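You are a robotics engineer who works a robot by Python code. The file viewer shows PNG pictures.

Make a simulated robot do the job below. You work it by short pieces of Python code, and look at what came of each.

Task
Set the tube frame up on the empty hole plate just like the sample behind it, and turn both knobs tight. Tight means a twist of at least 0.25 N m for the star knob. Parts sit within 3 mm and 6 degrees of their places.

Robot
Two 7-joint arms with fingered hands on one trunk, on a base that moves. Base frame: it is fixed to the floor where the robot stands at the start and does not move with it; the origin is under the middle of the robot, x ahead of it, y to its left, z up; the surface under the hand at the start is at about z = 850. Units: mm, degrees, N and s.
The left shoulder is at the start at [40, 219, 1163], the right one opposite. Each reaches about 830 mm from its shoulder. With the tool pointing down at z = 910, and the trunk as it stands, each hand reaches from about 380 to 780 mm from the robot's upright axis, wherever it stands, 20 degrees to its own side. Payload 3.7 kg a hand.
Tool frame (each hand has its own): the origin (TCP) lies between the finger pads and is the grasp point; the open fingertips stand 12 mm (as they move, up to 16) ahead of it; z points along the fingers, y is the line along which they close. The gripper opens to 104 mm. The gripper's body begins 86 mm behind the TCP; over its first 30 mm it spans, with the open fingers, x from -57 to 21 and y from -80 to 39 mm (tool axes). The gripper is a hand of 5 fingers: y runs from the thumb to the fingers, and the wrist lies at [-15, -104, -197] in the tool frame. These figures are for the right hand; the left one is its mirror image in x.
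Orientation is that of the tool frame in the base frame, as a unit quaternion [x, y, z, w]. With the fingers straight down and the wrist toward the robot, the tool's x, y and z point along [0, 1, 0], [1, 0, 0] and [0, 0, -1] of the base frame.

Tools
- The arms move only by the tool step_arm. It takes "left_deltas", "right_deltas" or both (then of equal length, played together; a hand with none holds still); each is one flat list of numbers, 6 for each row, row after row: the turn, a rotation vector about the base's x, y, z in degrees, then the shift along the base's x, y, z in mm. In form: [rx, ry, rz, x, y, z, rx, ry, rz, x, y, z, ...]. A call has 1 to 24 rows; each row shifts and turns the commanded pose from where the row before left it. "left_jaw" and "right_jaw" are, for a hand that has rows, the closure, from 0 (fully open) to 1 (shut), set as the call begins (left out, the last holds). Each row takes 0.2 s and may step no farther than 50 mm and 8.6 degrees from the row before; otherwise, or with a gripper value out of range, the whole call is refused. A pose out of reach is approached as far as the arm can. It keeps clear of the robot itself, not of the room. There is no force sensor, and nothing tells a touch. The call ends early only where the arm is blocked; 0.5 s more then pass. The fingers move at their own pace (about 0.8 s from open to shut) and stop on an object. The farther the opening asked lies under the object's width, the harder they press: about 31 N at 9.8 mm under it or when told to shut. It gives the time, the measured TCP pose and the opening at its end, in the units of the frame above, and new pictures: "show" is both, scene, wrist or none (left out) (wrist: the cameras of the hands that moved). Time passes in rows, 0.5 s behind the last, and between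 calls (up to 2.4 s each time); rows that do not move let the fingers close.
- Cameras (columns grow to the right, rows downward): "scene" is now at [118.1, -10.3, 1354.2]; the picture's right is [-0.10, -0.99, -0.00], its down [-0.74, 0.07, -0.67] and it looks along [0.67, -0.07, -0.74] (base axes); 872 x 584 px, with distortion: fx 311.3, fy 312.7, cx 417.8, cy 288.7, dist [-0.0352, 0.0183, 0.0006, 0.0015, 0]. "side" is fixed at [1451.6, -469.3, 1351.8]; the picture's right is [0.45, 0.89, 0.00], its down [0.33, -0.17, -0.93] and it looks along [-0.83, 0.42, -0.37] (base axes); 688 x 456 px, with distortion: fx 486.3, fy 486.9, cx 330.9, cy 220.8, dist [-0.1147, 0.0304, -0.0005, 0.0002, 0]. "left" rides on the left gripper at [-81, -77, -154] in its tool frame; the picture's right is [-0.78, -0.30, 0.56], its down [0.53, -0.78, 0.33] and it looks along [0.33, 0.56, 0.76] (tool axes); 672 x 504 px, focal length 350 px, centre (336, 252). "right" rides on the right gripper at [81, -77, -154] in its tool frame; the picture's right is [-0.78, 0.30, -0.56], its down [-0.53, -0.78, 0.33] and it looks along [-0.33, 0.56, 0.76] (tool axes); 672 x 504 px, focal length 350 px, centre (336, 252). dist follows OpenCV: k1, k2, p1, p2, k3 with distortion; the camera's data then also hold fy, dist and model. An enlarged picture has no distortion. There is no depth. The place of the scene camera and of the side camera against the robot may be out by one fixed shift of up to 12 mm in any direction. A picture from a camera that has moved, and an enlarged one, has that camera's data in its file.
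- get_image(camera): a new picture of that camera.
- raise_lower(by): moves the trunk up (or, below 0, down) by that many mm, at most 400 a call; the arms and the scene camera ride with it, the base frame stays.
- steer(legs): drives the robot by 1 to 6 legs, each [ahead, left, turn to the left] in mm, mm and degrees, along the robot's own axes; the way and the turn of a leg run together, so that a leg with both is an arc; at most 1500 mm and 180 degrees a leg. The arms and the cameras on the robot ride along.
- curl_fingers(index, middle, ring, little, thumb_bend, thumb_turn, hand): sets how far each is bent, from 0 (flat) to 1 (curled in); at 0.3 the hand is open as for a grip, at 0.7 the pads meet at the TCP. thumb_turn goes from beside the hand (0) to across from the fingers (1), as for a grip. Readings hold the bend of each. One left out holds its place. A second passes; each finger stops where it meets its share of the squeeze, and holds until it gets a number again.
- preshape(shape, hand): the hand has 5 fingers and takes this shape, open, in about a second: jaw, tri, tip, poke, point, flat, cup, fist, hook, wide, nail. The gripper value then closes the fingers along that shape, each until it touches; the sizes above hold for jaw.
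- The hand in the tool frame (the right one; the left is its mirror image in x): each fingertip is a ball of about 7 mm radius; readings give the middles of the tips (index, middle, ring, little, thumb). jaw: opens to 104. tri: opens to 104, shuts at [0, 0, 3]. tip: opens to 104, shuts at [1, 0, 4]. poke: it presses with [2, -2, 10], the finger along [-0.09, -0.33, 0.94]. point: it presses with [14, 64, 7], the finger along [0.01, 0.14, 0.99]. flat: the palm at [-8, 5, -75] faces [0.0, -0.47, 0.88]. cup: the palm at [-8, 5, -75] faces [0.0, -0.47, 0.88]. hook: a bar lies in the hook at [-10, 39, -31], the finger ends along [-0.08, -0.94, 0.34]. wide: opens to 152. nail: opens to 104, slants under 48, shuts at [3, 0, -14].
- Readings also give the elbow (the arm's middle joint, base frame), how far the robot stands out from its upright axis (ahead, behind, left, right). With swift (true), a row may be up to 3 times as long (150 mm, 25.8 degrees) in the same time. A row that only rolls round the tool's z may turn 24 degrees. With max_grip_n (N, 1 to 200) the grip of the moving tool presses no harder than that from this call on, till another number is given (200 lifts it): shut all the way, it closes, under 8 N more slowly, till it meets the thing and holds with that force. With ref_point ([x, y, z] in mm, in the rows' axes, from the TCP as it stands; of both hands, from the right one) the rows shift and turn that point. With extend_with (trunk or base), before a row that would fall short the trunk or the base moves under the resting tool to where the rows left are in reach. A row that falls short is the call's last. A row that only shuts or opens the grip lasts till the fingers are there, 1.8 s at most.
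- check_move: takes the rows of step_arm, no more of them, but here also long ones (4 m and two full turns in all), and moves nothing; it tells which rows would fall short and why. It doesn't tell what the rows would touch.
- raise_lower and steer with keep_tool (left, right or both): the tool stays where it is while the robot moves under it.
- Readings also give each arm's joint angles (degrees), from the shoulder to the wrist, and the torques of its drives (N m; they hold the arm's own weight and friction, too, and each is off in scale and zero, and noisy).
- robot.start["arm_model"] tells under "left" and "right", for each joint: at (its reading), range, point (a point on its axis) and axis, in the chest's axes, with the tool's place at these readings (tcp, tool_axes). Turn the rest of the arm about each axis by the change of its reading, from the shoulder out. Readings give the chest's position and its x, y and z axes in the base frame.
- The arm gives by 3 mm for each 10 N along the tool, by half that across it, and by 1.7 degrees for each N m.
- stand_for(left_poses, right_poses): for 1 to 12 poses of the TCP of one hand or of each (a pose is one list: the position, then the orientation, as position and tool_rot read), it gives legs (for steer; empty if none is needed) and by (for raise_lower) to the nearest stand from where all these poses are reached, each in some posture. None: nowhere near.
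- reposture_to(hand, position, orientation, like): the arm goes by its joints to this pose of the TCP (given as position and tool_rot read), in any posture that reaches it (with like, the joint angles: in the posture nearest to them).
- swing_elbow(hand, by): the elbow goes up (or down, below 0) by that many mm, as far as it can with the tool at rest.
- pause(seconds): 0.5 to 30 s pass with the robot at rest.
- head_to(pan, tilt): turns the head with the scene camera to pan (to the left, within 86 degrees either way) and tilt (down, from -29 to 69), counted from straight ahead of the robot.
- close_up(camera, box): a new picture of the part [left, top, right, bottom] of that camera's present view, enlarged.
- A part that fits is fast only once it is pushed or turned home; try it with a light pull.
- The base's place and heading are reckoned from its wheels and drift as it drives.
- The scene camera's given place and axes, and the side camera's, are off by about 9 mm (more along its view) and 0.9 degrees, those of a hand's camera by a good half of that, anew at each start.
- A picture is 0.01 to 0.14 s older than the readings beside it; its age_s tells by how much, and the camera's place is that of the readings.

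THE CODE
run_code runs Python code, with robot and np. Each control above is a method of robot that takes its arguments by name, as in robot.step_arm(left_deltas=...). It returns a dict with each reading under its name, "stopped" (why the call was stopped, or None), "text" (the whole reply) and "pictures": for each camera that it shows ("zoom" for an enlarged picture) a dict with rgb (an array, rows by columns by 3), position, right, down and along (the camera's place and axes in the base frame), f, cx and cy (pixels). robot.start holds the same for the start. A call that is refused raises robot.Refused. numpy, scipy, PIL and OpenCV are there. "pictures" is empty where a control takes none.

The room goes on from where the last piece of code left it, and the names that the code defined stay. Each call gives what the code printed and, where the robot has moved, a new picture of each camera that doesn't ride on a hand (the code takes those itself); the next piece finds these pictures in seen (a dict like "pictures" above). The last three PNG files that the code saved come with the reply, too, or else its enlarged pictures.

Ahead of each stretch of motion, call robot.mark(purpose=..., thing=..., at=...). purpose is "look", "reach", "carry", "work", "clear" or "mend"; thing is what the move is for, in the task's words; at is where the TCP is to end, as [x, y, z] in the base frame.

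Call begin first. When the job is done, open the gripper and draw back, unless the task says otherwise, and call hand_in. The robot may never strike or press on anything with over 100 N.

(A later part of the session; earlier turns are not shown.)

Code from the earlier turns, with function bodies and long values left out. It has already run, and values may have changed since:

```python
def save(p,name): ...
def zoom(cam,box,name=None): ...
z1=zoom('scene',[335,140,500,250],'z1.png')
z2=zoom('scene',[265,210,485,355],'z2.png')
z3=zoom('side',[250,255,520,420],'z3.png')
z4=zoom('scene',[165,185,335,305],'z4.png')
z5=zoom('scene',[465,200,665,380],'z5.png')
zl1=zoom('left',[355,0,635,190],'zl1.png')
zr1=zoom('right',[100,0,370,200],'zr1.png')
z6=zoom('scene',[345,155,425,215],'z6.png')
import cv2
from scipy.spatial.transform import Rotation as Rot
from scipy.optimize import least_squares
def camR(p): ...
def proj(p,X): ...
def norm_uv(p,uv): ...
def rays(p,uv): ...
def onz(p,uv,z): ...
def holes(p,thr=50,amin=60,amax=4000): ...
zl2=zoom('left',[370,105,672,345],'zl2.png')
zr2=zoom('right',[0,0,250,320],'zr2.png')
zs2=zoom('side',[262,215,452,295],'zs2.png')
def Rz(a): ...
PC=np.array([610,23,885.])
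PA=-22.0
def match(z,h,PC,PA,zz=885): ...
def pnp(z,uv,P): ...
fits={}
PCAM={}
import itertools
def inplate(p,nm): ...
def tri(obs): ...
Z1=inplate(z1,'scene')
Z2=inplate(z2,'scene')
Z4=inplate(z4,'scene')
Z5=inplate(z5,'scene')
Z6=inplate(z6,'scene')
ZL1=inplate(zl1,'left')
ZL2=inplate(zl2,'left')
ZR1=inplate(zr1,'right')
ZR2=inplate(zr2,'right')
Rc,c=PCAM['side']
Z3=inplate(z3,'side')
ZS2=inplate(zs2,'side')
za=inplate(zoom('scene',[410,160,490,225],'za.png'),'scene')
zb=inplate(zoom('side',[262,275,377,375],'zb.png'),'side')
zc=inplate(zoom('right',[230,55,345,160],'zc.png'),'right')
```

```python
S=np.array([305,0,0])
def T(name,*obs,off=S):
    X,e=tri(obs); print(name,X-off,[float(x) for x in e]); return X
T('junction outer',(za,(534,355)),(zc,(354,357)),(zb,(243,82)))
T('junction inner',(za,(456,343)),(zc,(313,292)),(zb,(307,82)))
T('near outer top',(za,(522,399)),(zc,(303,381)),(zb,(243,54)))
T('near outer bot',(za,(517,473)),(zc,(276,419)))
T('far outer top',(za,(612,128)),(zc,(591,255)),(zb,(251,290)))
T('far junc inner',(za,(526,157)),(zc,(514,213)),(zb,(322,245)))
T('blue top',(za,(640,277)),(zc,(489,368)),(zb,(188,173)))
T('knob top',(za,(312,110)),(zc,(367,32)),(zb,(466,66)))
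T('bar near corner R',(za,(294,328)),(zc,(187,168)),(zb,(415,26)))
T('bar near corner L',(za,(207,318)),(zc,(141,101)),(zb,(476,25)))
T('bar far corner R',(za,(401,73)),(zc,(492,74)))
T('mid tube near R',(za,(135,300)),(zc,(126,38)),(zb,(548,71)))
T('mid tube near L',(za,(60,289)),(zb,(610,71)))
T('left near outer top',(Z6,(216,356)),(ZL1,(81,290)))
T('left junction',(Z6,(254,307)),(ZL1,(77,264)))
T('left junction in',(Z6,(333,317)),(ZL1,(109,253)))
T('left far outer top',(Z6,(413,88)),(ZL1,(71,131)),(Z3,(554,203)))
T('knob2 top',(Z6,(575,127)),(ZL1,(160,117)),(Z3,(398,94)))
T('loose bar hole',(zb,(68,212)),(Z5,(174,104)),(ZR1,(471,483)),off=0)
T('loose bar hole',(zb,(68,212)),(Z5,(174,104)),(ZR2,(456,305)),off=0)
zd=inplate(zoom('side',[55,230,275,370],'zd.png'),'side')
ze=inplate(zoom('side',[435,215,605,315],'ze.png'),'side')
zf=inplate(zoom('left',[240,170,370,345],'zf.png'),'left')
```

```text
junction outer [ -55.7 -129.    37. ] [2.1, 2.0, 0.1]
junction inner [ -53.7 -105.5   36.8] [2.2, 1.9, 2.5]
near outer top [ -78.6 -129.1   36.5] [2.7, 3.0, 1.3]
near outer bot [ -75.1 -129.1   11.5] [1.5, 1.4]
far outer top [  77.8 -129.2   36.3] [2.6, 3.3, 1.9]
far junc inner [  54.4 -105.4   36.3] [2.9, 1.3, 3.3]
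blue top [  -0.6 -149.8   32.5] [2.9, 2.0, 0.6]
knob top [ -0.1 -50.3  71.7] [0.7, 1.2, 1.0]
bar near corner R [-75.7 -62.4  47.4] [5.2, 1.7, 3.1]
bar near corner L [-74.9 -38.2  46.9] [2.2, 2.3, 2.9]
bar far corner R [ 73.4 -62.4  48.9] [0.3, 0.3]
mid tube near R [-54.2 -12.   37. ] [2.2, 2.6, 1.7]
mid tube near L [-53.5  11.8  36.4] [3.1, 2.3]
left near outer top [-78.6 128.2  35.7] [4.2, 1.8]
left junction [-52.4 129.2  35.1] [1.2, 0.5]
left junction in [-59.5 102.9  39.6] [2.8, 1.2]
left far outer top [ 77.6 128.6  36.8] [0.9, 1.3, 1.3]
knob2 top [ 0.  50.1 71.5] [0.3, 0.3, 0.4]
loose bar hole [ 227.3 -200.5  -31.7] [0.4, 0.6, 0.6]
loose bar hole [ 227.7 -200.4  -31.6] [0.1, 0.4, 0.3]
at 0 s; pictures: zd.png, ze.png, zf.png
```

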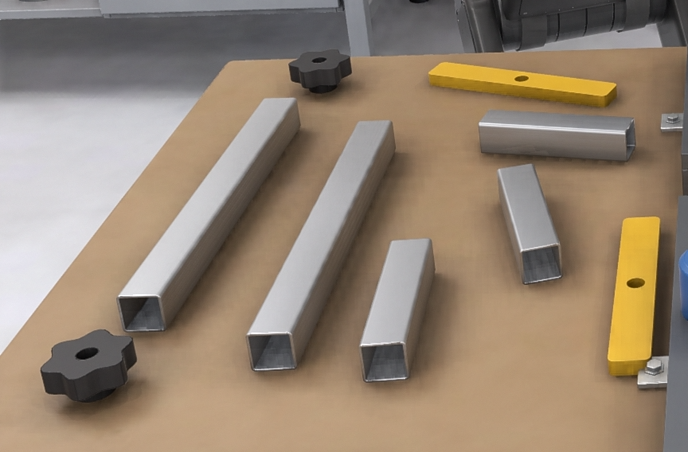

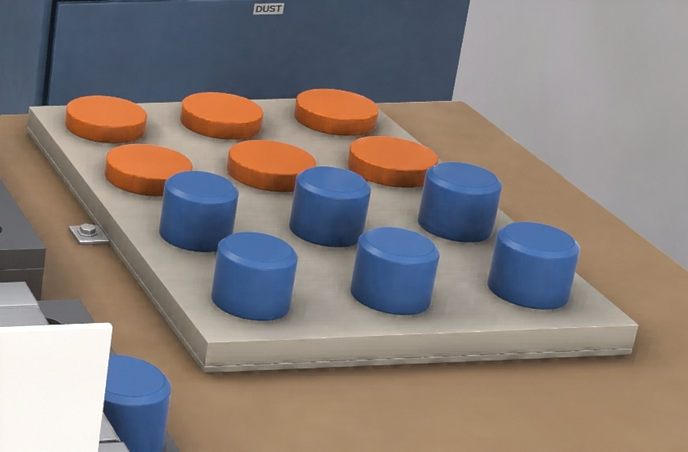

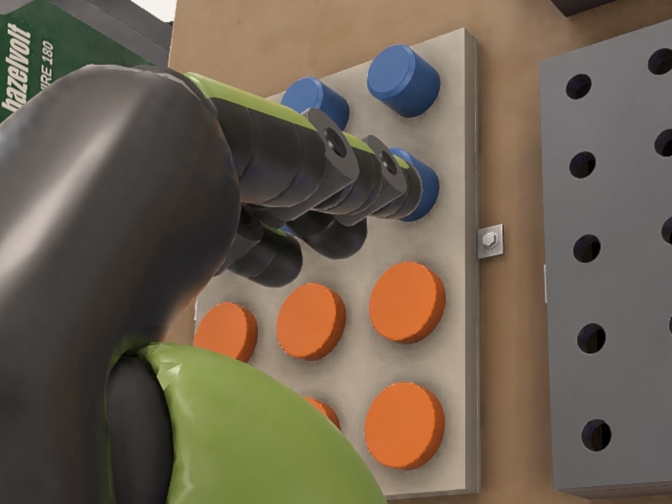

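```python
def T0(name,*obs): return T(name,*obs,off=0)
print('blue tops')
BL=[]
for a,b in (((684,119),(256,246)),((562,101),(398,241)),((607,200),(199,183)),((478,179),(331,179)),((352,158),(462,174))):
    BL.append(T0('blue',(Z4,a),(ze,b)))
print('orange tops')
for a,b in (((439,435),(106,110)),((300,405),(222,107)),((166,378),(337,103)),((536,329),(149,160)),((403,304),(272,155)),((276,279),(394,152))):
    T0('or',(Z4,a),(ze,b))
T0('tray corner far right top',(Z4,(792,144)),(ze,(207,342)),(zf,(465,29)))
T0('tray corner far right bot',(Z4,(799,173)),(ze,(205,373)))
T0('tray corner near right top',(Z4,(472,528)),(ze,(29,107)),(zf,(465,490)))
T0('tray corner near left top',(Z4,(51,435)),(ze,(372,101)))
print('tubes')
T0('L1 near L',(Z5,(578,406)),(zd,(296,98)))
T0('L1 near R',(Z5,(623,414)),(zd,(264,98)))
T0('L1 far L',(Z5,(543,135)),(zd,(161,296)))
T0('L1 far R',(Z5,(576,139)),(zd,(118,296)))
T0('L2 near L',(Z5,(434,326)),(zd,(391,121)))
T0('L2 near R',(Z5,(474,332)),(zd,(359,121)))
T0('L2 far L',(Z5,(421,84)),(zd,(291,333)))
T0('L2 far R',(Z5,(452,87)),(zd,(247,335)))
T0('S1 near L',(Z5,(341,146)),(zd,(431,239)))
T0('S1 near R',(Z5,(375,148)),(zd,(392,240)))
T0('S1 far L',(Z5,(336,62)),(zd,(404,342)))
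T0('S1 far R',(Z5,(366,64)),(zd,(360,345)))
T0('S2 near L',(Z5,(262,215)),(zd,(533,164)))
T0('S2 near R',(Z5,(297,215)),(zd,(498,168)))
T0('S2 far L',(Z5,(234,118)),(zd,(560,245)))
T0('S2 far R',(Z5,(265,118)),(zd,(520,249)))
T0('S3 left far',(Z5,(170,242)),(zd,(627,130)))
T0('S3 left near',(Z5,(157,264)),(zd,(634,118)))
T0('S3 right far',(Z5,(329,295)),(zd,(479,123)))
T0('S3 right near',(Z5,(320,319)),(zd,(489,111)))
T0('bar2 hole',(Z5,(291,435)),(zd,(521,77)))
T0('bar1 hole',(Z5,(174,104)),(zd,(635,283)))
T0('knob near',(Z5,(598,508)),(zd,(319,60)))
T0('knob far',(Z5,(562,96)),(zd,(87,353)))
T0('plate corner bottom',(Z2,(720,538)),(ZR2,(62,503)))
T0('plate corner top',(Z2,(726,490)),(ZR2,(56,493)),(ZS2,(49,137)))
T0('S1 bottom',(Z5,(368,173)),(zd,(396,275)))
h=holes(Z2); 
print('hole dia',[np.linalg.norm(np.diff(onz(Z2,[(x-b/2*np.sin(np.radians(an)),y+b/2*np.cos(np.radians(an))),(x+b/2*np.sin(np.radians(an)),y-b/2*np.cos(np.radians(an)))],0),axis=0)).round(1) for x,y,a,b,an in h[:8]])
```

```text
blue tops
blue [149.5 277.4   9.6] [0.3, 0.3]
blue [149.4 353.6   9. ] [1.1, 1.0]
blue [ 73.4 277.2   9.8] [0.5, 0.4]
blue [ 73.2 353.3   9.3] [0.4, 0.4]
blue [ 72.6 429.8   9.3] [0.5, 0.5]
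orange tops
or [-78.9 278.2 -11.8] [1.1, 0.7]
or [-78.2 353.9 -12. ] [1.3, 0.8]
or [-78.4 429.8 -12.3] [2.4, 1.6]
or [ -2.9 278.3 -12.1] [1.6, 1.2]
or [ -3.2 354.1 -11.9] [2.3, 1.7]
or [ -2.4 430.1 -12.2] [2.2, 1.6]
tray corner far right top [185.7 240.8 -24.6] [1.1, 1.1, 1.2]
tray corner far right bot [185.7 241.8 -43.2] [1.9, 2.1]
tray corner near right top [-116.8  240.8  -24.3] [2.6, 0.5, 1.8]
tray corner near left top [-114.2  473.1  -27.2] [1.7, 1.0]
tubes
L1 near L [ -17.5 -464.   -17.4] [0.3, 0.2]
L1 near R [ -17.8 -487.4  -16.5] [0.2, 0.1]
L1 far L [ 240.2 -470.8  -18. ] [1.2, 1.4]
L1 far R [ 240.4 -493.9  -16.9] [0.2, 0.3]
L2 near L [  25.  -386.1  -17.9] [0.1, 0.1]
L2 near R [  25.1 -408.8  -16.9] [0.8, 0.6]
L2 far L [ 283.5 -385.7  -17.8] [0.7, 0.9]
L2 far R [ 284.5 -408.8  -17.2] [0.6, 0.8]
S1 near L [ 189.9 -326.8  -18.1] [0.1, 0.1]
S1 near R [ 191.6 -350.2  -16.5] [0.6, 0.7]
S1 far L [ 297.4 -321.   -17.7] [0.1, 0.2]
S1 far R [ 299.4 -344.1  -17. ] [0.0, 0.0]
S2 near L [  99.1 -275.8  -17.4] [0.2, 0.2]
S2 near R [ 104.3 -298.6  -16.6] [0.3, 0.3]
S2 far L [ 203.3 -247.1  -17.9] [0.5, 0.7]
S2 far R [ 207.9 -270.2  -16.8] [0.0, 0.0]
S3 left far [  55.4 -216.6  -16.4] [1.7, 1.6]
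S3 left near [  34.2 -212.   -17.8] [0.2, 0.2]
S3 right far [  34.4 -322.2  -17.3] [0.1, 0.1]
S3 right near [  13.4 -318.   -18.5] [0.6, 0.5]
bar2 hole [ -71.1 -307.2  -31. ] [0.3, 0.2]
bar1 hole [ 227.8 -200.6  -31.6] [0.2, 0.2]
knob near [ -86.4 -465.3  -17.5] [0.1, 0.1]
knob far [ 294.  -490.2  -17.5] [0.8, 1.1]
plate corner bottom [-124.6 -174.5  -40.3] [0.5, 0.4]
plate corner top [-124.8 -175.2   -0.4] [1.1, 1.2, 0.4]
S1 bottom [ 192.  -351.3  -41.1] [1.8, 2.1]
hole dia [np.float64(15.7), np.float64(15.6), np.float64(15.7), np.float64(15.6), np.float64(15.5), np.float64(15.5), np.float64(15.6), np.float64(15.5)]
at 0 s; pictures: none, as the robot has not moved
```

```python
import time
SC=inplate(robot.start['pictures']['scene'],'scene'); SD=inplate(robot.start['pictures']['side'],'side')
print('table corners',onz(SC,[(673,409),(138,283),(620,207),(280,166)],-42))
print('legs on floor',onz(SC,[(521,482),(285,410)],-892))
print('base front at z=0,200,300',[onz(SC,[(420,505),(340,580),(512,580)],z-892) for z in (100,200,300)])
zg=inplate(zoom('side',[150,0,430,260],'zg.png'),'side')
zh=inplate(zoom('side',[165,80,245,150],'zh.png'),'side')
zi=inplate(zoom('scene',[535,120,645,240],'zi.png'),'scene')
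```

```text
table corners [[-146.3 -555.2  -42. ]
 [-148.   547.8  -42. ]
 [ 455.8 -562.1  -42. ]
 [ 436.6  541.   -42. ]]
legs on floor [[-105.  -506.8 -892. ]
 [-100.9  507.2 -892. ]]
base front at z=0,200,300 [array([[-288.2, -161.5, -792. ],
       [-531.7,   20.4, -792. ],
       [-393.7, -472.6, -792. ]]), array([[-300.3, -165.6, -692. ],
       [-524.4,    1.8, -692. ],
       [-397.4, -452. , -692. ]]), array([[-312.4, -169.7, -592. ],
       [-517.2,  -16.8, -592. ],
       [-401.1, -431.3, -592. ]])]
at 0 s; pictures: zg.png, zh.png, zi.png
```

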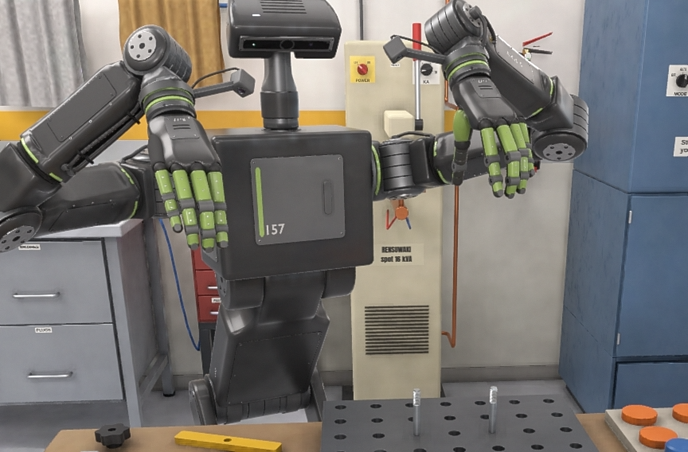

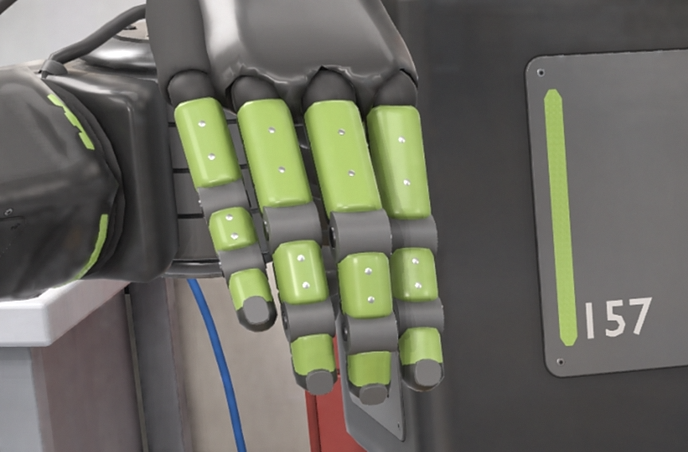

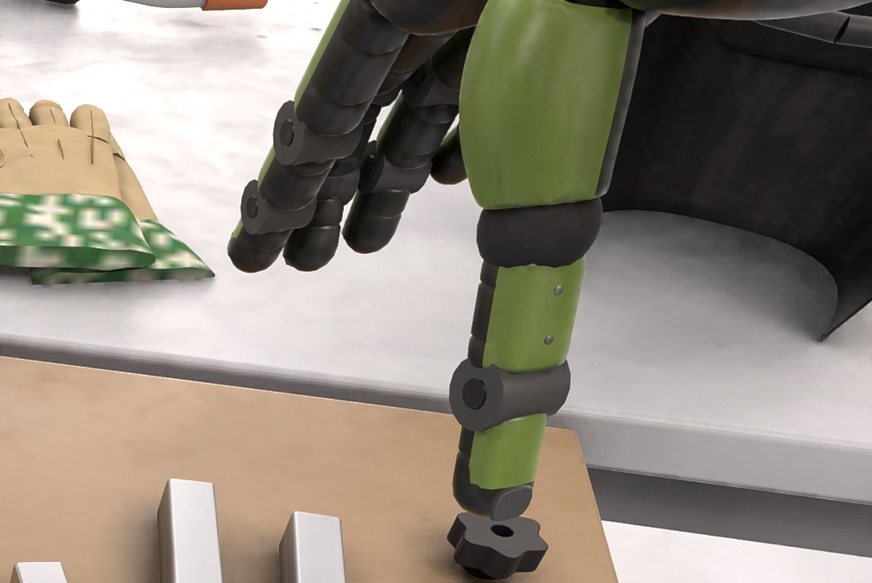

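```python
st=robot.start
def pose(r,h): return np.array(r[h+'_position'],float),Rot.from_quat(r[h+'_tool_rot']).as_matrix()
def tips(r,h):
    p,Rm=pose(r,h); return p+np.array(r[h+'_fingertips'])@Rm.T
A=[T0('idx',(zi,(253,248)),(zh,(421,371))),T0('mid',(zi,(311,245)),(zh,(369,383))),T0('ring',(zi,(368,228)),(zh,(316,376)))]
print(tips(st,'right')); print(tips(st,'left'))
for a,b in zip(A,tips(st,'right')): print(b-Rz(-22.1)@a)
zj=inplate(zoom('side',[340,50,420,120],'zj.png'),'side')
zk=inplate(zoom('scene',[205,100,315,220],'zk.png'),'scene')
```

```text
idx [  -0.1 -280.6  255.9] [0.1, 0.1]
mid [   8.3 -296.4  254.4] [2.7, 2.2]
ring [  14.9 -311.2  258.1] [1.9, 1.6]
[[ 493.3 -236.1 1148. ]
 [ 494.5 -253.  1147. ]
 [ 494.  -270.3 1150.7]
 [ 492.3 -284.3 1169.3]
 [ 375.6 -241.9 1149.2]]
[[ 530.8  124.8 1190. ]
 [ 531.2  141.4 1189. ]
 [ 532.1  158.1 1192.6]
 [ 528.9  173.1 1212.3]
 [ 413.6  130.4 1191.3]]
[599.   23.8 892.1]
[598.3  24.8 892.7]
[597.3  23.6 892.6]
at 0 s; pictures: zj.png, zk.png
```

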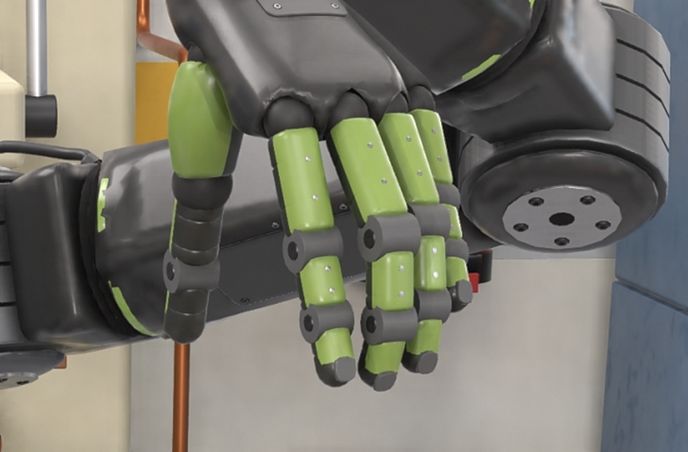

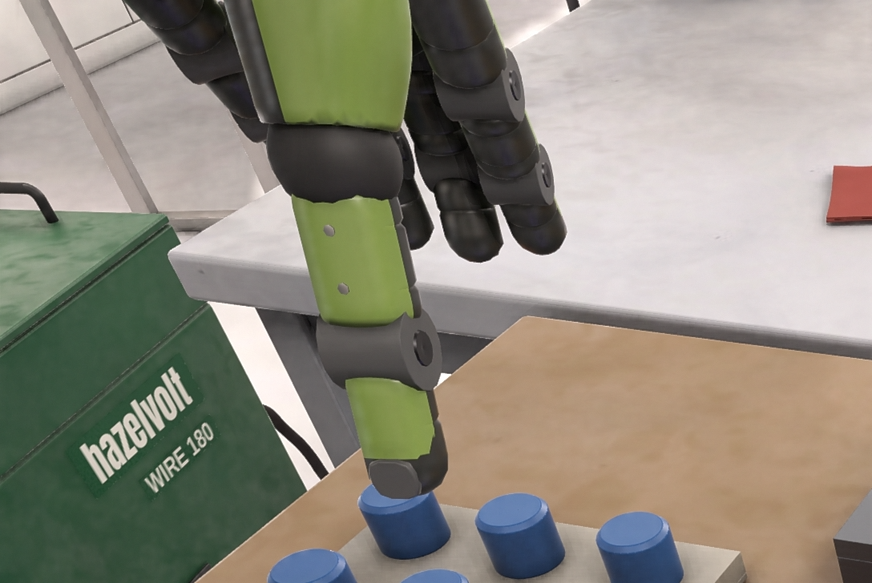

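```python
B=[T0('idx',(zk,(540,228)),(zj,(335,368))),T0('mid',(zk,(475,235)),(zj,(378,373))),T0('thumb',(zk,(409,462)),(zj,(185,323)))]
for a,b in zip(B,tips(st,'left')[[0,1,4]]): print(b-Rz(-22.1)@a)
Pp=np.array(A+B); Pb=np.vstack([tips(st,'right')[:3],tips(st,'left')[[0,1,4]]])
s=least_squares(lambda x:(Pp@Rz(x[3]).T+x[:3]-Pb).ravel(),[600,24,892,-22]); print(s.x.round(2).tolist(),s.fun.round(1))
AM=st['arm_model']
def fk_all(h,q):
    m=AM[h]; Rm=np.eye(3); t=np.zeros(3); pts=[]; axs=[]
    for i in range(7):
        a=np.array(m['axis'][i]); a=a/np.linalg.norm(a); p=np.array(m['point'][i])
        pts.append(Rm@p+t); axs.append(Rm@a)
        Ri=Rot.from_rotvec(a*np.radians(q[i]-m['at'][i])).as_matrix()
        t=t+Rm@(p-Ri@p); Rm=Rm@Ri
    T_=np.array(m['tool_axes']).T
    return Rm@np.array(m['tcp'])+t, Rm@T_, np.array(pts), np.array(axs)
def ik(h,p,Rm,q0,wq=0.02,margin=4,it=60):
    rng=np.array(AM[h]['range']); lo=rng[:,0]+margin; hi=rng[:,1]-margin
    q=np.clip(np.array(q0,float),lo,hi); mid=rng.mean(1); half=(rng[:,1]-rng[:,0])/2
    for k in range(it):
        pp,RR,pts,axs=fk_all(h,q)
        e=np.r_[p-pp,Rot.from_matrix(Rm@RR.T).as_rotvec()*200]
        J=np.vstack([np.cross(axs,pp-pts).T,axs.T*200])*np.pi/180
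        u=(q-mid)/half; W=1/(1+ (2*u**2/(1.001-u**2)))
        JW=J*W; Ji=JW.T@np.linalg.inv(JW@J.T+0.02*np.eye(6))
        dq=Ji@e; 
        if k<it-10: dq+=(np.eye(7)-Ji@J)@(-u**5*3)
        n=abs(dq).max(); 
        if n>12: dq*=12/n
        q=np.clip(q+dq,lo,hi)
    pp,RR,_,_=fk_all(h,q)
    return q,np.linalg.norm(np.r_[p-pp,Rot.from_matrix(Rm@RR.T).as_rotvec()*200])
RD=np.array([[0,1,0],[1,0,0],[0,0,-1.]])   # fingers down, wrist toward the robot
for h in ('left','right'):
    p,Rm,pts,_=fk_all(h,AM[h]['at']); print(h,p,np.array(st[h+'_position'])-st['chest position'],np.linalg.norm(np.diff(pts,axis=0),axis=1))
```

```text
idx [-102.9   65.   296.9] [0.9, 0.6]
mid [-108.    81.7  294.9] [2.1, 1.3]
thumb [-214.7   25.9  298.2] [3.0, 1.5]
[601.7  25.9 893.1]
[600.5  25.  894.1]
[602.8  25.6 893.1]
[600.68, 23.84, 892.94, -22.6] [-0.6  1.   0.8 -0.1  0.   0.3  0.8  1.1  0.4 -0.2 -1.4 -0.2  1.2 -0.6 -1.2 -1.2 -0.1 -0.1]
left [467.1 131.1  32.1] [468.8 130.5  30.7] [ 68.6  95.1 222.9  95.8 199.1  55. ]
right [ 430.8 -240.1   -8.8] [ 431.7 -242.   -11.5] [ 68.5  95.2 222.9  95.8 199.1  55. ]
at 0 s; pictures: none, as the robot has not moved
```

```python
PO=np.array([600.5,24.3,892.7]); PA=-22.4
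def yawrange(h,pc,y0,step=10):
    # pc: target in chest frame
    seed=AM[h]['at']
    q0,e=ik(h,pc,Rz(y0)@RD,seed,it=120)
    if e>1.5:
        for yy in (y0+30,y0-30,y0+60,y0-60):
            q0,e=ik(h,pc,Rz(yy)@RD,seed,it=120)
            if e<1.5: y0=yy;break
        else: return None
    out=[]
    for sg in (-1,1):
        q=q0;y=y0
        while abs(y)<200:
            q2,e=ik(h,pc,Rz(y+sg*step)@RD,q,it=25)
            if e>1.5: break
            q=q2;y+=sg*step
        out.append(y)
    return out
Lt={'or near':(-78,278,-8),'or far':(-3,430,-8),'bl far':(150,430,0),'bl in':(150,278,0),'pad -50,-100':(-50,-100,15),'pad 50,-100':(50,-100,15),'stop 0,-150':(0,-150,25),'stop -100,-50':(-100,-50,25),'stop-100,50':(-100,50,25),'hover':(-100,0,120)}
Rt={'L1':(111,-479,-28),'L2':(154,-397,-28),'S1':(245,-335,-28),'S3':(34,-267,-28),'bar2':(-71,-307,-30),'bar1':(228,-200,-30),'knobN':(-86,-465,-22),'knobF':(294,-490,-22),'tubeN':(-66,0,28),'Sleft':(0,117,28),'knobL':(0,50,70),'knobR':(0,-50,70),'hover':(0,0,140)}
t0=time.time()
for (u0,v0,cz) in ((-430,-60,1162),(-430,-60,1230),(-480,-60,1230)):
    print('stand',u0,v0,cz)
    for h,TT,y0 in (('left',Lt,-20),('right',Rt,30)):
        print(h,{k:yawrange(h,np.array([p[0]-u0,p[1]-v0,p[2]+893-cz]),y0) for k,p in TT.items()})
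print(time.time()-t0)
```

```text
stand -430 -60 1162
left {'or near': [-200, 10], 'or far': [-160, 160], 'bl far': [-50, 120], 'bl in': [-90, 130], 'pad -50,-100': [-200, 70], 'pad 50,-100': [-170, 90], 'stop 0,-150': [-180, 60], 'stop -100,-50': [-200, 60], 'stop-100,50': [30, 50], 'hover': [10, 110]}
right {'L1': [-150, 0], 'L2': [-130, 10], 'S1': [-70, 10], 'S3': [-200, 40], 'bar2': [10, 40], 'bar1': [-70, 20], 'knobN': [-200, 10], 'knobF': None, 'tubeN': [-200, 80], 'Sleft': [-10, 70], 'knobL': [-50, 70], 'knobR': [-200, 60], 'hover': [-90, 60]}
stand -430 -60 1230
left {'or near': [-200, 100], 'or far': [-150, 160], 'bl far': [-40, 110], 'bl in': [-80, 120], 'pad -50,-100': [-200, 70], 'pad 50,-100': [-160, 90], 'stop 0,-150': [-170, 60], 'stop -100,-50': [-200, 50], 'stop-100,50': [10, 50], 'hover': [10, 90]}
right {'L1': [-140, 0], 'L2': [-120, 10], 'S1': [-70, 10], 'S3': [-200, 40], 'bar2': [10, 50], 'bar1': [-60, 20], 'knobN': [-200, 10], 'knobF': None, 'tubeN': [-200, 80], 'Sleft': [-10, 70], 'knobL': [-50, 70], 'knobR': [-200, 70], 'hover': [-90, 70]}
stand -480 -60 1230
left {'or near': [-200, 110], 'or far': [-90, 170], 'bl far': [-20, 80], 'bl in': [-60, 100], 'pad -50,-100': [-200, 90], 'pad 50,-100': [-120, 70], 'stop 0,-150': [-140, 60], 'stop -100,-50': [-200, 70], 'stop-100,50': [-200, 70], 'hover': [-200, 100]}
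right {'L1': [-110, 0], 'L2': [-90, 10], 'S1': None, 'S3': [-200, 40], 'bar2': [-200, 40], 'bar1': [-30, 10], 'knobN': [-70, 70], 'knobF': None, 'tubeN': [-100, 70], 'Sleft': [-10, 60], 'knobL': [-50, 60], 'knobR': [-130, 60], 'hover': [-80, 60]}
49.38300943374634
at 0 s; pictures: none, as the robot has not moved
```

```python
_K={}
for h in ('left','right'):
    m=AM[h]; ax=np.array(m['axis']); ax/=np.linalg.norm(ax,axis=1)[:,None]
    Ks=np.array([[[0,-a[2],a[1]],[a[2],0,-a[0]],[-a[1],a[0],0]] for a in ax])
    U,S_,Vt=np.linalg.svd(np.array(m['tool_axes']).T)
    _K[h]=(ax,np.array(m['point']),Ks,Ks@Ks,np.array(m['at']),np.array(m['tcp']),U@Vt)
I3=np.eye(3)
def fk_all(h,q):
    ax,P,Ks,K2,at,tcp,T_=_K[h]; d=np.radians(np.array(q)-at)
    Rs=I3+np.sin(d)[:,None,None]*Ks+(1-np.cos(d))[:,None,None]*K2
    Rm=I3; t=np.zeros(3); pts=np.zeros((7,3)); axs=np.zeros((7,3))
    for i in range(7):
        pts[i]=Rm@P[i]+t; axs[i]=Rm@ax[i]
        Rm=Rm@Rs[i]; t=pts[i]-Rm@P[i]
    return Rm@tcp+t,Rm@T_,pts,axs
def rotvec(M): return cv2.Rodrigues(np.ascontiguousarray(M))[0].ravel()
def ik(h,p,Rm,q0,margin=4,it=60):
    rng=np.array(AM[h]['range']); lo=rng[:,0]+margin; hi=rng[:,1]-margin
    q=np.clip(np.array(q0,float),lo,hi); mid=rng.mean(1); half=(rng[:,1]-rng[:,0])/2
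    for k in range(it):
        pp,RR,pts,axs=fk_all(h,q)
        e=np.r_[p-pp,rotvec(Rm@RR.T)*200]
        J=np.vstack([np.cross(axs,pp-pts).T,axs.T*200])*np.pi/180
        u=(q-mid)/half; W=1/(1+ (2*u**2/(1.001-u**2)))
        JW=J*W; Ji=JW.T@np.linalg.inv(JW@J.T+0.02*np.eye(6))
        dq=Ji@e
        if k<it-10: dq+=(np.eye(7)-Ji@J)@(-u**5*3)
        n=abs(dq).max()
        if n>12: dq*=12/n
        q=np.clip(q+dq,lo,hi)
    pp,RR,_,_=fk_all(h,q)
    return q,np.linalg.norm(np.r_[p-pp,rotvec(Rm@RR.T)*200])
SEED={'left':AM['left']['at'],'right':[86.9,53.8,-45.1,118.8,74.5,-109.5,53.2]}
def yawrange(h,pc,y0,step=10):
    seed=SEED[h]
    for yy in (y0,y0+30,y0-30,y0+60,y0-60):
        q0,e=ik(h,pc,Rz(yy)@RD,seed,it=80)
        if e<1.5: y0=yy;break
    else: return None
    out=[]
    for sg in (-1,1):
        q=q0;y=y0
        while abs(y)<180:
            q2,e=ik(h,pc,Rz(y+sg*step)@RD,q,it=20)
            if e>1.5: break
            q=q2;y+=sg*step
        out.append(y)
    return out
t0=time.time()
for (u0,v0,cz) in ((-430,-60,1162),(-430,-60,1230),(-480,-180,1200),(-430,-180,1200)):
    print('stand',u0,v0,cz)
    for h,TT,y0 in (('left',Lt,-20),('right',Rt,30)):
        print(h,{k:yawrange(h,np.array([p[0]-u0,p[1]-v0,p[2]+893-cz]),y0) for k,p in TT.items()})
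print(time.time()-t0)
for h in ('left','right'):
  for y in (-90,-45,0,45,90):
    q,e=ik(h,np.array([480,100 if h=='left' else -100,-280]),Rz(y)@RD,SEED[h],it=120); print(h,y,q,round(e,1),fk_all(h,q)[2][3])
```

```text
stand -430 -60 1162
left {'or near': [-180, 10], 'or far': [-160, 160], 'bl far': [-50, 120], 'bl in': [-90, 130], 'pad -50,-100': [-180, 70], 'pad 50,-100': [-170, 90], 'stop 0,-150': [-180, 60], 'stop -100,-50': [-180, 60], 'stop-100,50': [30, 50], 'hover': [10, 110]}
right {'L1': [-150, 90], 'L2': [-130, 90], 'S1': [-70, 50], 'S3': [-100, 180], 'bar2': [10, 180], 'bar1': [-70, 70], 'knobN': [-120, 180], 'knobF': None, 'tubeN': [-70, 180], 'Sleft': [-10, 140], 'knobL': [-50, 170], 'knobR': [-100, 180], 'hover': [-80, 180]}
stand -430 -60 1230
left {'or near': [-180, 100], 'or far': [-150, 160], 'bl far': [-40, 110], 'bl in': [-80, 120], 'pad -50,-100': [-180, 70], 'pad 50,-100': [-160, 90], 'stop 0,-150': [-170, 60], 'stop -100,-50': [-180, 50], 'stop-100,50': [10, 50], 'hover': [10, 90]}
right {'L1': [-140, 80], 'L2': [-120, 80], 'S1': [-70, 40], 'S3': [-90, 180], 'bar2': [-90, 180], 'bar1': [-60, 60], 'knobN': [-160, 180], 'knobF': None, 'tubeN': [-60, 180], 'Sleft': [-10, 130], 'knobL': [-50, 170], 'knobR': [-90, 180], 'hover': [-90, 180]}
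stand -480 -180 1200
left {'or near': [-170, 140], 'or far': [-40, 140], 'bl far': None, 'bl in': [-30, 90], 'pad -50,-100': [-180, 80], 'pad 50,-100': [-150, 130], 'stop 0,-150': [-180, 110], 'stop -100,-50': [-180, 70], 'stop-100,50': [-180, 80], 'hover': [-180, -20]}
right {'L1': [-120, 80], 'L2': [-90, 70], 'S1': [-20, 20], 'S3': [-120, 170], 'bar2': [-80, 180], 'bar1': [0, 20], 'knobN': [-100, 180], 'knobF': None, 'tubeN': [-10, 140], 'Sleft': None, 'knobL': [20, 100], 'knobR': [-40, 130], 'hover': [-10, 120]}
stand -430 -180 1200
left {'or near': [-180, 130], 'or far': [-60, 160], 'bl far': [0, 90], 'bl in': [-50, 120], 'pad -50,-100': [-180, 70], 'pad 50,-100': [-180, 110], 'stop 0,-150': [-180, 100], 'stop -100,-50': [-180, -50], 'stop-100,50': [-180, -40], 'hover': [-180, -60]}
right {'L1': [-160, 120], 'L2': [-120, 100], 'S1': [-60, 50], 'S3': [-90, 180], 'bar2': [-60, 180], 'bar1': [-40, 60], 'knobN': [-90, 180], 'knobF': [-40, 0], 'tubeN': [-10, 160], 'Sleft': None, 'knobL': [10, 110], 'knobR': [-40, 160], 'hover': [-10, 140]}
25.413540363311768
left -90 [ 60.5  36.4 -61.   88.5  92.9 -73.3 -47.7] 0.0 [ 274.   393.7 -121.3]
left -45 [ 54.   41.4 -59.5 108.4  58.3 -66.1  13.1] 0.0 [ 245.6  416.6 -137.2]
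left 0 [ 73.7  37.3 -87.2 114.6  38.9 -81.5  80.3] 0.0 [291.7 396.  -72.5]
left 45 [  94.9   19.2 -111.7  103.2   61.8  -93.8  132.4] 0.0 [342.7 306.5  20. ]
left 90 [ 101.5    4.7 -123.2   81.1   95.5  -95.8  160.9] 0.0 [350.8 229.   53.5]
right -90 [ 101.4    4.9 -123.1   81.2   95.4  -95.8  160.9] 0.0 [ 350.8 -229.    53.5]
right -45 [  94.8   19.4 -111.6  103.3   61.7  -93.8  132.3] 0.0 [ 342.4 -306.5   19.8]
right 0 [ 70.4  37.3 -83.4 114.7  37.7 -83.1  78.1] 0.0 [ 287.6 -394.9  -85.2]
right 45 [ 47.3  38.  -50.2 108.4  55.5 -71.6   9. ] 0.0 [ 237.4 -401.6 -165.2]
right 90 [ 58.6  35.6 -57.9  88.5  91.2 -75.2 -47.7] 0.0 [ 272.  -389.5 -129. ]
at 0 s; pictures: none, as the robot has not moved
```

```python
def tochest(p,yaw,stand):
    u0,v0,hd,cz=stand
    return Rz(-hd)@np.array([p[0]-u0,p[1]-v0,p[2]+893-cz]),Rz(yaw-hd)@RD
def score(h,tasks,stand,verbose=False):
    rng=np.array(AM[h]['range']); worst=99; out={}
    for k,(p,yaw) in tasks.items():
        pc,Rm=tochest(p,yaw,stand)
        q,e=ik(h,pc,Rm,[60,38,-65,100,60,-72,15],margin=1,it=45)
        m=min((q-rng[:,0]).min(),(rng[:,1]-q).min(),(q[3]-20)) if e<1.5 else -e
        out[k]=round(float(m)); worst=min(worst,m)
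    return (worst,out)
LT={'orn':((-78,278,-8),-30),'orf':((-3,430,-8),-30),'blf':((150,430,0),0),'bli':((150,278,0),0),'p1':((-50,-100,15),-20),'p2':((50,-100,15),-20),'p3':((-50,100,15),-20),'s1':((0,-150,25),-10),'s2':((-100,-50,25),-30),'s3':((-100,50,25),-30),'hov':((-60,150,110),-30)}
RT={'L1':((111,-479,-28),88),'L2':((154,-397,-28),90),'S1':((245,-335,-28),93),'S2':((154,-273,-28),105),'S3':((34,-267,-28),-11),'bar2':((-71,-307,-30),-12),'bar1':((228,-200,-30),90),'knobN':((-86,-465,-22),60),'knobF':((294,-490,-22),0),'tubeN':((-66,0,28),0),'tubeF':((66,0,28),0),'Sleft':((0,117,28),90),'kL1':((0,50,70),130),'kL2':((0,50,70),0),'kR1':((0,-50,70),130),'kR2':((0,-50,70),0),'hov':((0,-100,140),45)}
res=[]
for u0 in (-520,-470,-420):
  for v0 in (-100,-20,60):
    for hd in (0,):
      for cz in (1162,1230):
        w,o=score('left',LT,(u0,v0,hd,cz)); res.append((round(w),u0,v0,hd,cz,o))
for r in sorted(res,key=lambda r:-r[0])[:5]: print(r)
res=[]
for u0 in (-420,-370,-330):
  for v0 in (-160,-100,-40):
    for hd in (0,20):
      for cz in (1162,1230):
        w,o=score('right',RT,(u0,v0,hd,cz)); res.append((round(w),u0,v0,hd,cz,o))
for r in sorted(res,key=lambda r:-r[0])[:8]: print(r)
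```

```text
(18, -520, -20, 0, 1162, {'orn': 29, 'orf': 57, 'blf': 20, 'bli': 43, 'p1': 33, 'p2': 28, 'p3': 26, 's1': 21, 's2': 27, 's3': 18, 'hov': 24})
(12, -470, -20, 0, 1230, {'orn': 24, 'orf': 60, 'blf': 37, 'bli': 56, 'p1': 30, 'p2': 30, 'p3': 19, 's1': 22, 's2': 22, 's3': 12, 'hov': 13})
(11, -520, -20, 0, 1230, {'orn': 34, 'orf': 52, 'blf': 11, 'bli': 37, 'p1': 33, 'p2': 27, 'p3': 30, 's1': 20, 's2': 31, 's3': 22, 'hov': 24})
(10, -470, -100, 0, 1230, {'orn': 34, 'orf': 47, 'blf': 14, 'bli': 48, 'p1': 28, 'p2': 42, 'p3': 19, 's1': 30, 's2': 14, 's3': 10, 'hov': 16})
(8, -470, -20, 0, 1162, {'orn': 19, 'orf': 55, 'blf': 43, 'bli': 50, 'p1': 29, 'p2': 31, 'p3': 15, 's1': 22, 's2': 18, 's3': 8, 'hov': 13})
(-9, -370, -160, 0, 1230, {'L1': 38, 'L2': 38, 'S1': -9, 'S2': 36, 'S3': 20, 'bar2': 3, 'bar1': 4, 'knobN': 20, 'knobF': 34, 'tubeN': 7, 'tubeF': 14, 'Sleft': 7, 'kL1': 10, 'kL2': 3, 'kR1': 29, 'kR2': 19, 'hov': 22})
(-14, -420, -160, 20, 1230, {'L1': 45, 'L2': 43, 'S1': 3, 'S2': 39, 'S3': 16, 'bar2': -14, 'bar1': 24, 'knobN': 20, 'knobF': 41, 'tubeN': 18, 'tubeF': 21, 'Sleft': 30, 'kL1': 35, 'kL2': 21, 'kR1': 37, 'kR2': 20, 'hov': 15})
(-14, -370, -100, 0, 1230, {'L1': 33, 'L2': 34, 'S1': -14, 'S2': 33, 'S3': 19, 'bar2': 1, 'bar1': 9, 'knobN': 28, 'knobF': 26, 'tubeN': 15, 'tubeF': 23, 'Sleft': 18, 'kL1': 22, 'kL2': 13, 'kR1': 35, 'kR2': 21, 'hov': 15})
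(-15, -420, -40, 20, 1230, {'L1': 23, 'L2': 27, 'S1': -15, 'S2': 33, 'S3': 14, 'bar2': -10, 'bar1': 22, 'knobN': 23, 'knobF': 17, 'tubeN': 11, 'tubeF': 21, 'Sleft': 44, 'kL1': 37, 'kL2': 20, 'kR1': 36, 'kR2': 10, 'hov': 5})
(-16, -330, -160, 0, 1230, {'L1': 41, 'L2': 42, 'S1': 21, 'S2': 39, 'S3': 15, 'bar2': -16, 'bar1': 32, 'knobN': 15, 'knobF': 49, 'tubeN': 4, 'tubeF': 13, 'Sleft': 8, 'kL1': 13, 'kL2': 1, 'kR1': 31, 'kR2': 16, 'hov': 15})
(-24, -370, -40, 0, 1230, {'L1': 22, 'L2': 23, 'S1': -24, 'S2': 30, 'S3': 17, 'bar2': 1, 'bar1': 8, 'knobN': 29, 'knobF': 10, 'tubeN': 17, 'tubeF': 22, 'Sleft': 28, 'kL1': 32, 'kL2': 22, 'kR1': 34, 'kR2': 17, 'hov': 11})
(-26, -420, -100, 20, 1230, {'L1': 39, 'L2': 38, 'S1': -4, 'S2': 36, 'S3': 14, 'bar2': -26, 'bar1': 25, 'knobN': 26, 'knobF': 32, 'tubeN': 17, 'tubeF': 21, 'Sleft': 41, 'kL1': 38, 'kL2': 21, 'kR1': 37, 'kR2': 18, 'hov': 9})
(-37, -420, -100, 0, 1162, {'L1': 25, 'L2': 18, 'S1': -37, 'S2': 19, 'S3': 22, 'bar2': -2, 'bar1': -15, 'knobN': 30, 'knobF': -3, 'tubeN': 20, 'tubeF': 25, 'Sleft': 16, 'kL1': 18, 'kL2': 15, 'kR1': 29, 'kR2': 25, 'hov': 27})
at 0 s; pictures: none, as the robot has not moved
```

```python
print('screen',onz(SC,[(180,420),(92,525)],-892),onz(SC,[(185,392),(55,550)],-792))
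print('side: screen edge rays', rays(SD,[(553,232),(580,5),(687,250)]), SD['position'])
def mask_col(rgb,col):
    hsv=cv2.cvtColor(np.asarray(rgb).astype(np.uint8),cv2.COLOR_RGB2HSV).astype(int)
    H,S_,V=hsv[...,0],hsv[...,1],hsv[...,2]
    if col=='orange': return (H>=3)&(H<=13)&(S_>150)&(V>70)
    if col=='blue': return (H>=100)&(H<=118)&(S_>85)&(V>40)
    if col=='yellow': return (H>=16)&(H<=28)&(S_>140)&(V>70)
def circ(c,r,z,n=72,Rm=None):
    a=np.linspace(0,2*np.pi,n,endpoint=False); P=np.c_[r*np.cos(a),r*np.sin(a),np.full(n,z)]
    return (P if Rm is None else P@Rm.T)+c
def sd_hull(pts2,Q):
    hull=cv2.convexHull(pts2.astype(np.float32),returnPoints=False).ravel(); Hh=pts2[hull]
    E=np.roll(Hh,-1,0)-Hh; N=np.c_[E[:,1],-E[:,0]]; N/=np.linalg.norm(N,axis=1)[:,None]+1e-12
    if ((Hh.mean(0)-Hh[0])@N[0])>0: N=-N
    return ((Q[:,None,:]-Hh[None])*N[None]).sum(2).max(1)
def contour(m):
    cs,_=cv2.findContours(cv2.morphologyEx(m.astype(np.uint8),cv2.MORPH_OPEN,np.ones((3,3),np.uint8)),cv2.RETR_EXTERNAL,cv2.CHAIN_APPROX_NONE)
    cs=[c.reshape(-1,2) for c in cs if len(c)>40]
    return np.vstack(cs).astype(float) if cs else np.zeros((0,2))
def fit_cyl(views,col,c0,r,h,ch=0,free=('r',),gate=8):
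    # c0 centre of the underside
    def model(x):
        c=x[:3]; rr=x[3]; hh=x[4]
        return np.vstack([circ(c,rr,0),circ(c,rr,hh-ch),circ(c,rr-ch,hh)])
    x=np.r_[c0,r,h].astype(float); C=[contour(mask_col(v['rgb'],col)) for v in views]
    for g in (gate,3,2):
        sel=[Q[abs(sd_hull(proj(v,model(x)),Q))<g] for v,Q in zip(views,C)]
        s=least_squares(lambda y:np.concatenate([sd_hull(proj(v,model(y)),Q)+0.5 for v,Q in zip(views,sel) if len(Q)]),x,loss='soft_l1',diff_step=None,x_scale=1.0)
        x=s.x
    return x,[len(q) for q in sel],np.sqrt((s.fun**2).mean()).round(2)
for u in (-78.5,-2.5):
    for v in (277.5,353.5,429.5): print(fit_cyl([Z4,ze,zf],'orange',[u,v,-24],26,12))
for u in (73.5,149.5):
    for v in (277.5,353.5,429.5): print(fit_cyl([Z4,ze,zf],'blue',[u,v,-24],20,33,ch=2.5))
```

```text
screen [[-264.8  930.6 -892. ]
 [-639.6  951.5 -892. ]] [[-175.5  915.3 -792. ]
 [-695.7  914.3 -792. ]]
side: screen edge rays [[-0.8  0.5 -0.3]
 [-0.9  0.5  0.1]
 [-0.7  0.7 -0.3]] [ 974.2 -130.8  452.5]
(array([-79. , 279. , -23.2,  24.5,  10.8]), [297, 196, 236], np.float64(0.43))
(array([-79. , 354.9, -23.3,  24.4,  10.9]), [295, 196, 39], np.float64(0.44))
(array([-79. , 430.7, -23.3,  24.4,  11. ]), [292, 197, 0], np.float64(0.42))
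(array([ -3.1, 278.9, -23.2,  24.5,  10.8]), [267, 169, 221], np.float64(0.39))
(array([ -3.1, 354.8, -23.2,  24.4,  10.9]), [265, 177, 206], np.float64(0.46))
(array([ -3.2, 430.6, -23.1,  24.3,  10.7]), [265, 184, 125], np.float64(0.46))
(array([ 72.9, 278.9, -23.3,  18.9,  32.3]), [214, 227, 83], np.float64(0.46))
(array([ 73. , 355. , -23.5,  18.8,  32.4]), [215, 241, 0], np.float64(0.49))
(array([ 73.2, 430.8, -23.5,  18.6,  32.5]), [231, 247, 0], np.float64(0.51))
(array([148.9, 279. , -23.4,  18.9,  32.1]), [205, 248, 158], np.float64(0.57))
(array([148.8, 355.1, -23.5,  18.9,  32.2]), [208, 260, 89], np.float64(0.58))
(array([149.2, 430.7, -23.4,  18.8,  32.5]), [172, 270, 0], np.float64(0.66))
at 0 s; pictures: none, as the robot has not moved
```

```python
def P2B(p): return PO+Rz(PA)@np.array(p,float)
def B2P(p): return Rz(-PA)@(np.array(p,float)-PO)
def leg_to(r,u0,v0,hd):
    x,y,th=r['robot x, y, heading']; g=P2B([u0,v0,0]); d=Rz(-th)@np.array([g[0]-x,g[1]-y,0]); a=np.radians(hd+PA-th)
    V=np.array([[np.sin(a)/a,-(1-np.cos(a))/a],[(1-np.cos(a))/a,np.sin(a)/a]]) if abs(a)>1e-4 else np.eye(2)
    l=np.linalg.solve(V,d[:2]); return [float(l[0]),float(l[1]),float(np.degrees(a))]
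leg=leg_to(st,-512,-15,0); print(leg,P2B([-512,-15,0]))
robot.mark(purpose='reach',thing='rest pads on the tray',at=P2B([-40,116,300]).round().tolist())
r=robot.steer(legs=[leg]); print(r['text'])
r=robot.preshape(shape='tri',hand='left'); print(r['text'])
```

```text
[77.19578823633907, 226.591620744558, -22.7] [121.4 205.5 892.7]
time_s: 2.3
left_position: [608.4, 154.1, 1191.0]
left_tool_rot: [0.829, 0.559, 0.0, -0.001]
left_finger_gap: 103.7
left_shape: jaw
left_bend: [0.3, 0.3, 0.3, 0.3, 0.3, 0.97]
left_fingertips: [[-5.7, 58.7, 3.0], [10.9, 59.1, 4.0], [27.6, 60.0, 0.4], [42.6, 56.7, -19.3], [-0.1, -58.5, 2.1]]
left_joint angles: [106.8, 36.2, -66.3, 105.0, 76.9, -104.9, 63.8]
left_joint torques: [13.91, -1.07, 6.03, -1.66, -0.64, 0.3, 0.06]
left_elbow: [537.0, 462.1, 1248.4]
right_position: [435.7, -176.9, 1150.8]
right_tool_rot: [0.829, 0.559, 0.0, 0.0]
right_finger_gap: 103.6
right_shape: jaw
right_bend: [0.3, 0.3, 0.3, 0.3, 0.3, 0.97]
right_fingertips: [[5.9, 58.3, 2.9], [-11.0, 59.5, 3.9], [-28.3, 59.0, 0.3], [-42.3, 57.3, -18.3], [0.1, -59.4, 1.9]]
right_joint angles: [86.9, 53.7, -45.1, 118.7, -105.5, 109.5, -126.7]
right_joint torques: [12.65, 1.15, 4.74, -1.06, -0.49, -0.49, 0.16]
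right_elbow: [168.3, -312.8, 1165.2]
trunk travel left (down, up): [-400.0, 71.0]
robot x, y, heading: [116.8, 209.2, -22.1]
stands out: [549.0, 343.0, 465.0, 544.0]
chest position: [123.5, 207.8, 1163.0]
chest axes: [[0.9275, -0.3739, -0.0025], [0.3739, 0.9275, -0.0003], [0.0025, -0.0007, 1.0]]
head pan, tilt: [-5.8, 47.7]
time_s: 3.2
left_position: [606.4, 153.3, 1191.9]
left_tool_rot: [0.829, 0.559, 0.0, 0.0]
left_finger_gap: 102.1
left_shape: tri
left_bend: [0.31, 0.3, 0.92, 0.92, 0.3, 0.97]
left_fingertips: [[-8.2, 58.3, 2.8], [8.8, 59.3, 4.4], [25.1, -7.0, -49.5], [36.4, -8.7, -55.0], [-0.1, -58.5, 2.1]]
left_joint angles: [106.9, 36.2, -66.3, 105.0, 76.9, -104.9, 63.8]
left_joint torques: [13.96, -1.95, 5.58, -1.65, -0.68, 0.31, 0.01]
left_elbow: [537.0, 462.1, 1248.4]
right_position: [434.7, -178.6, 1151.3]
right_tool_rot: [0.829, 0.559, 0.0, 0.0]
right_finger_gap: 103.6
right_shape: jaw
right_bend: [0.3, 0.3, 0.3, 0.3, 0.3, 0.97]
right_fingertips: [[5.9, 58.3, 2.9], [-11.0, 59.5, 3.9], [-28.3, 59.0, 0.3], [-42.3, 57.3, -18.3], [0.1, -59.4, 1.9]]
right_joint angles: [86.9, 53.7, -45.1, 118.7, -105.5, 109.6, -126.7]
right_joint torques: [12.57, 0.09, 4.48, -1.37, -0.62, -0.6, 0.12]
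right_elbow: [168.1, -313.8, 1165.6]
trunk travel left (down, up): [-400.0, 71.0]
robot x, y, heading: [116.8, 209.2, -22.1]
stands out: [548.0, 343.0, 464.0, 545.0]
chest position: [122.5, 207.2, 1162.9]
chest axes: [[0.9274, -0.3741, -0.002], [0.3741, 0.9274, 0.0006], [0.0017, -0.0013, 1.0]]
head pan, tilt: [-5.8, 47.7]
at 3 s; pictures: scene, side
```

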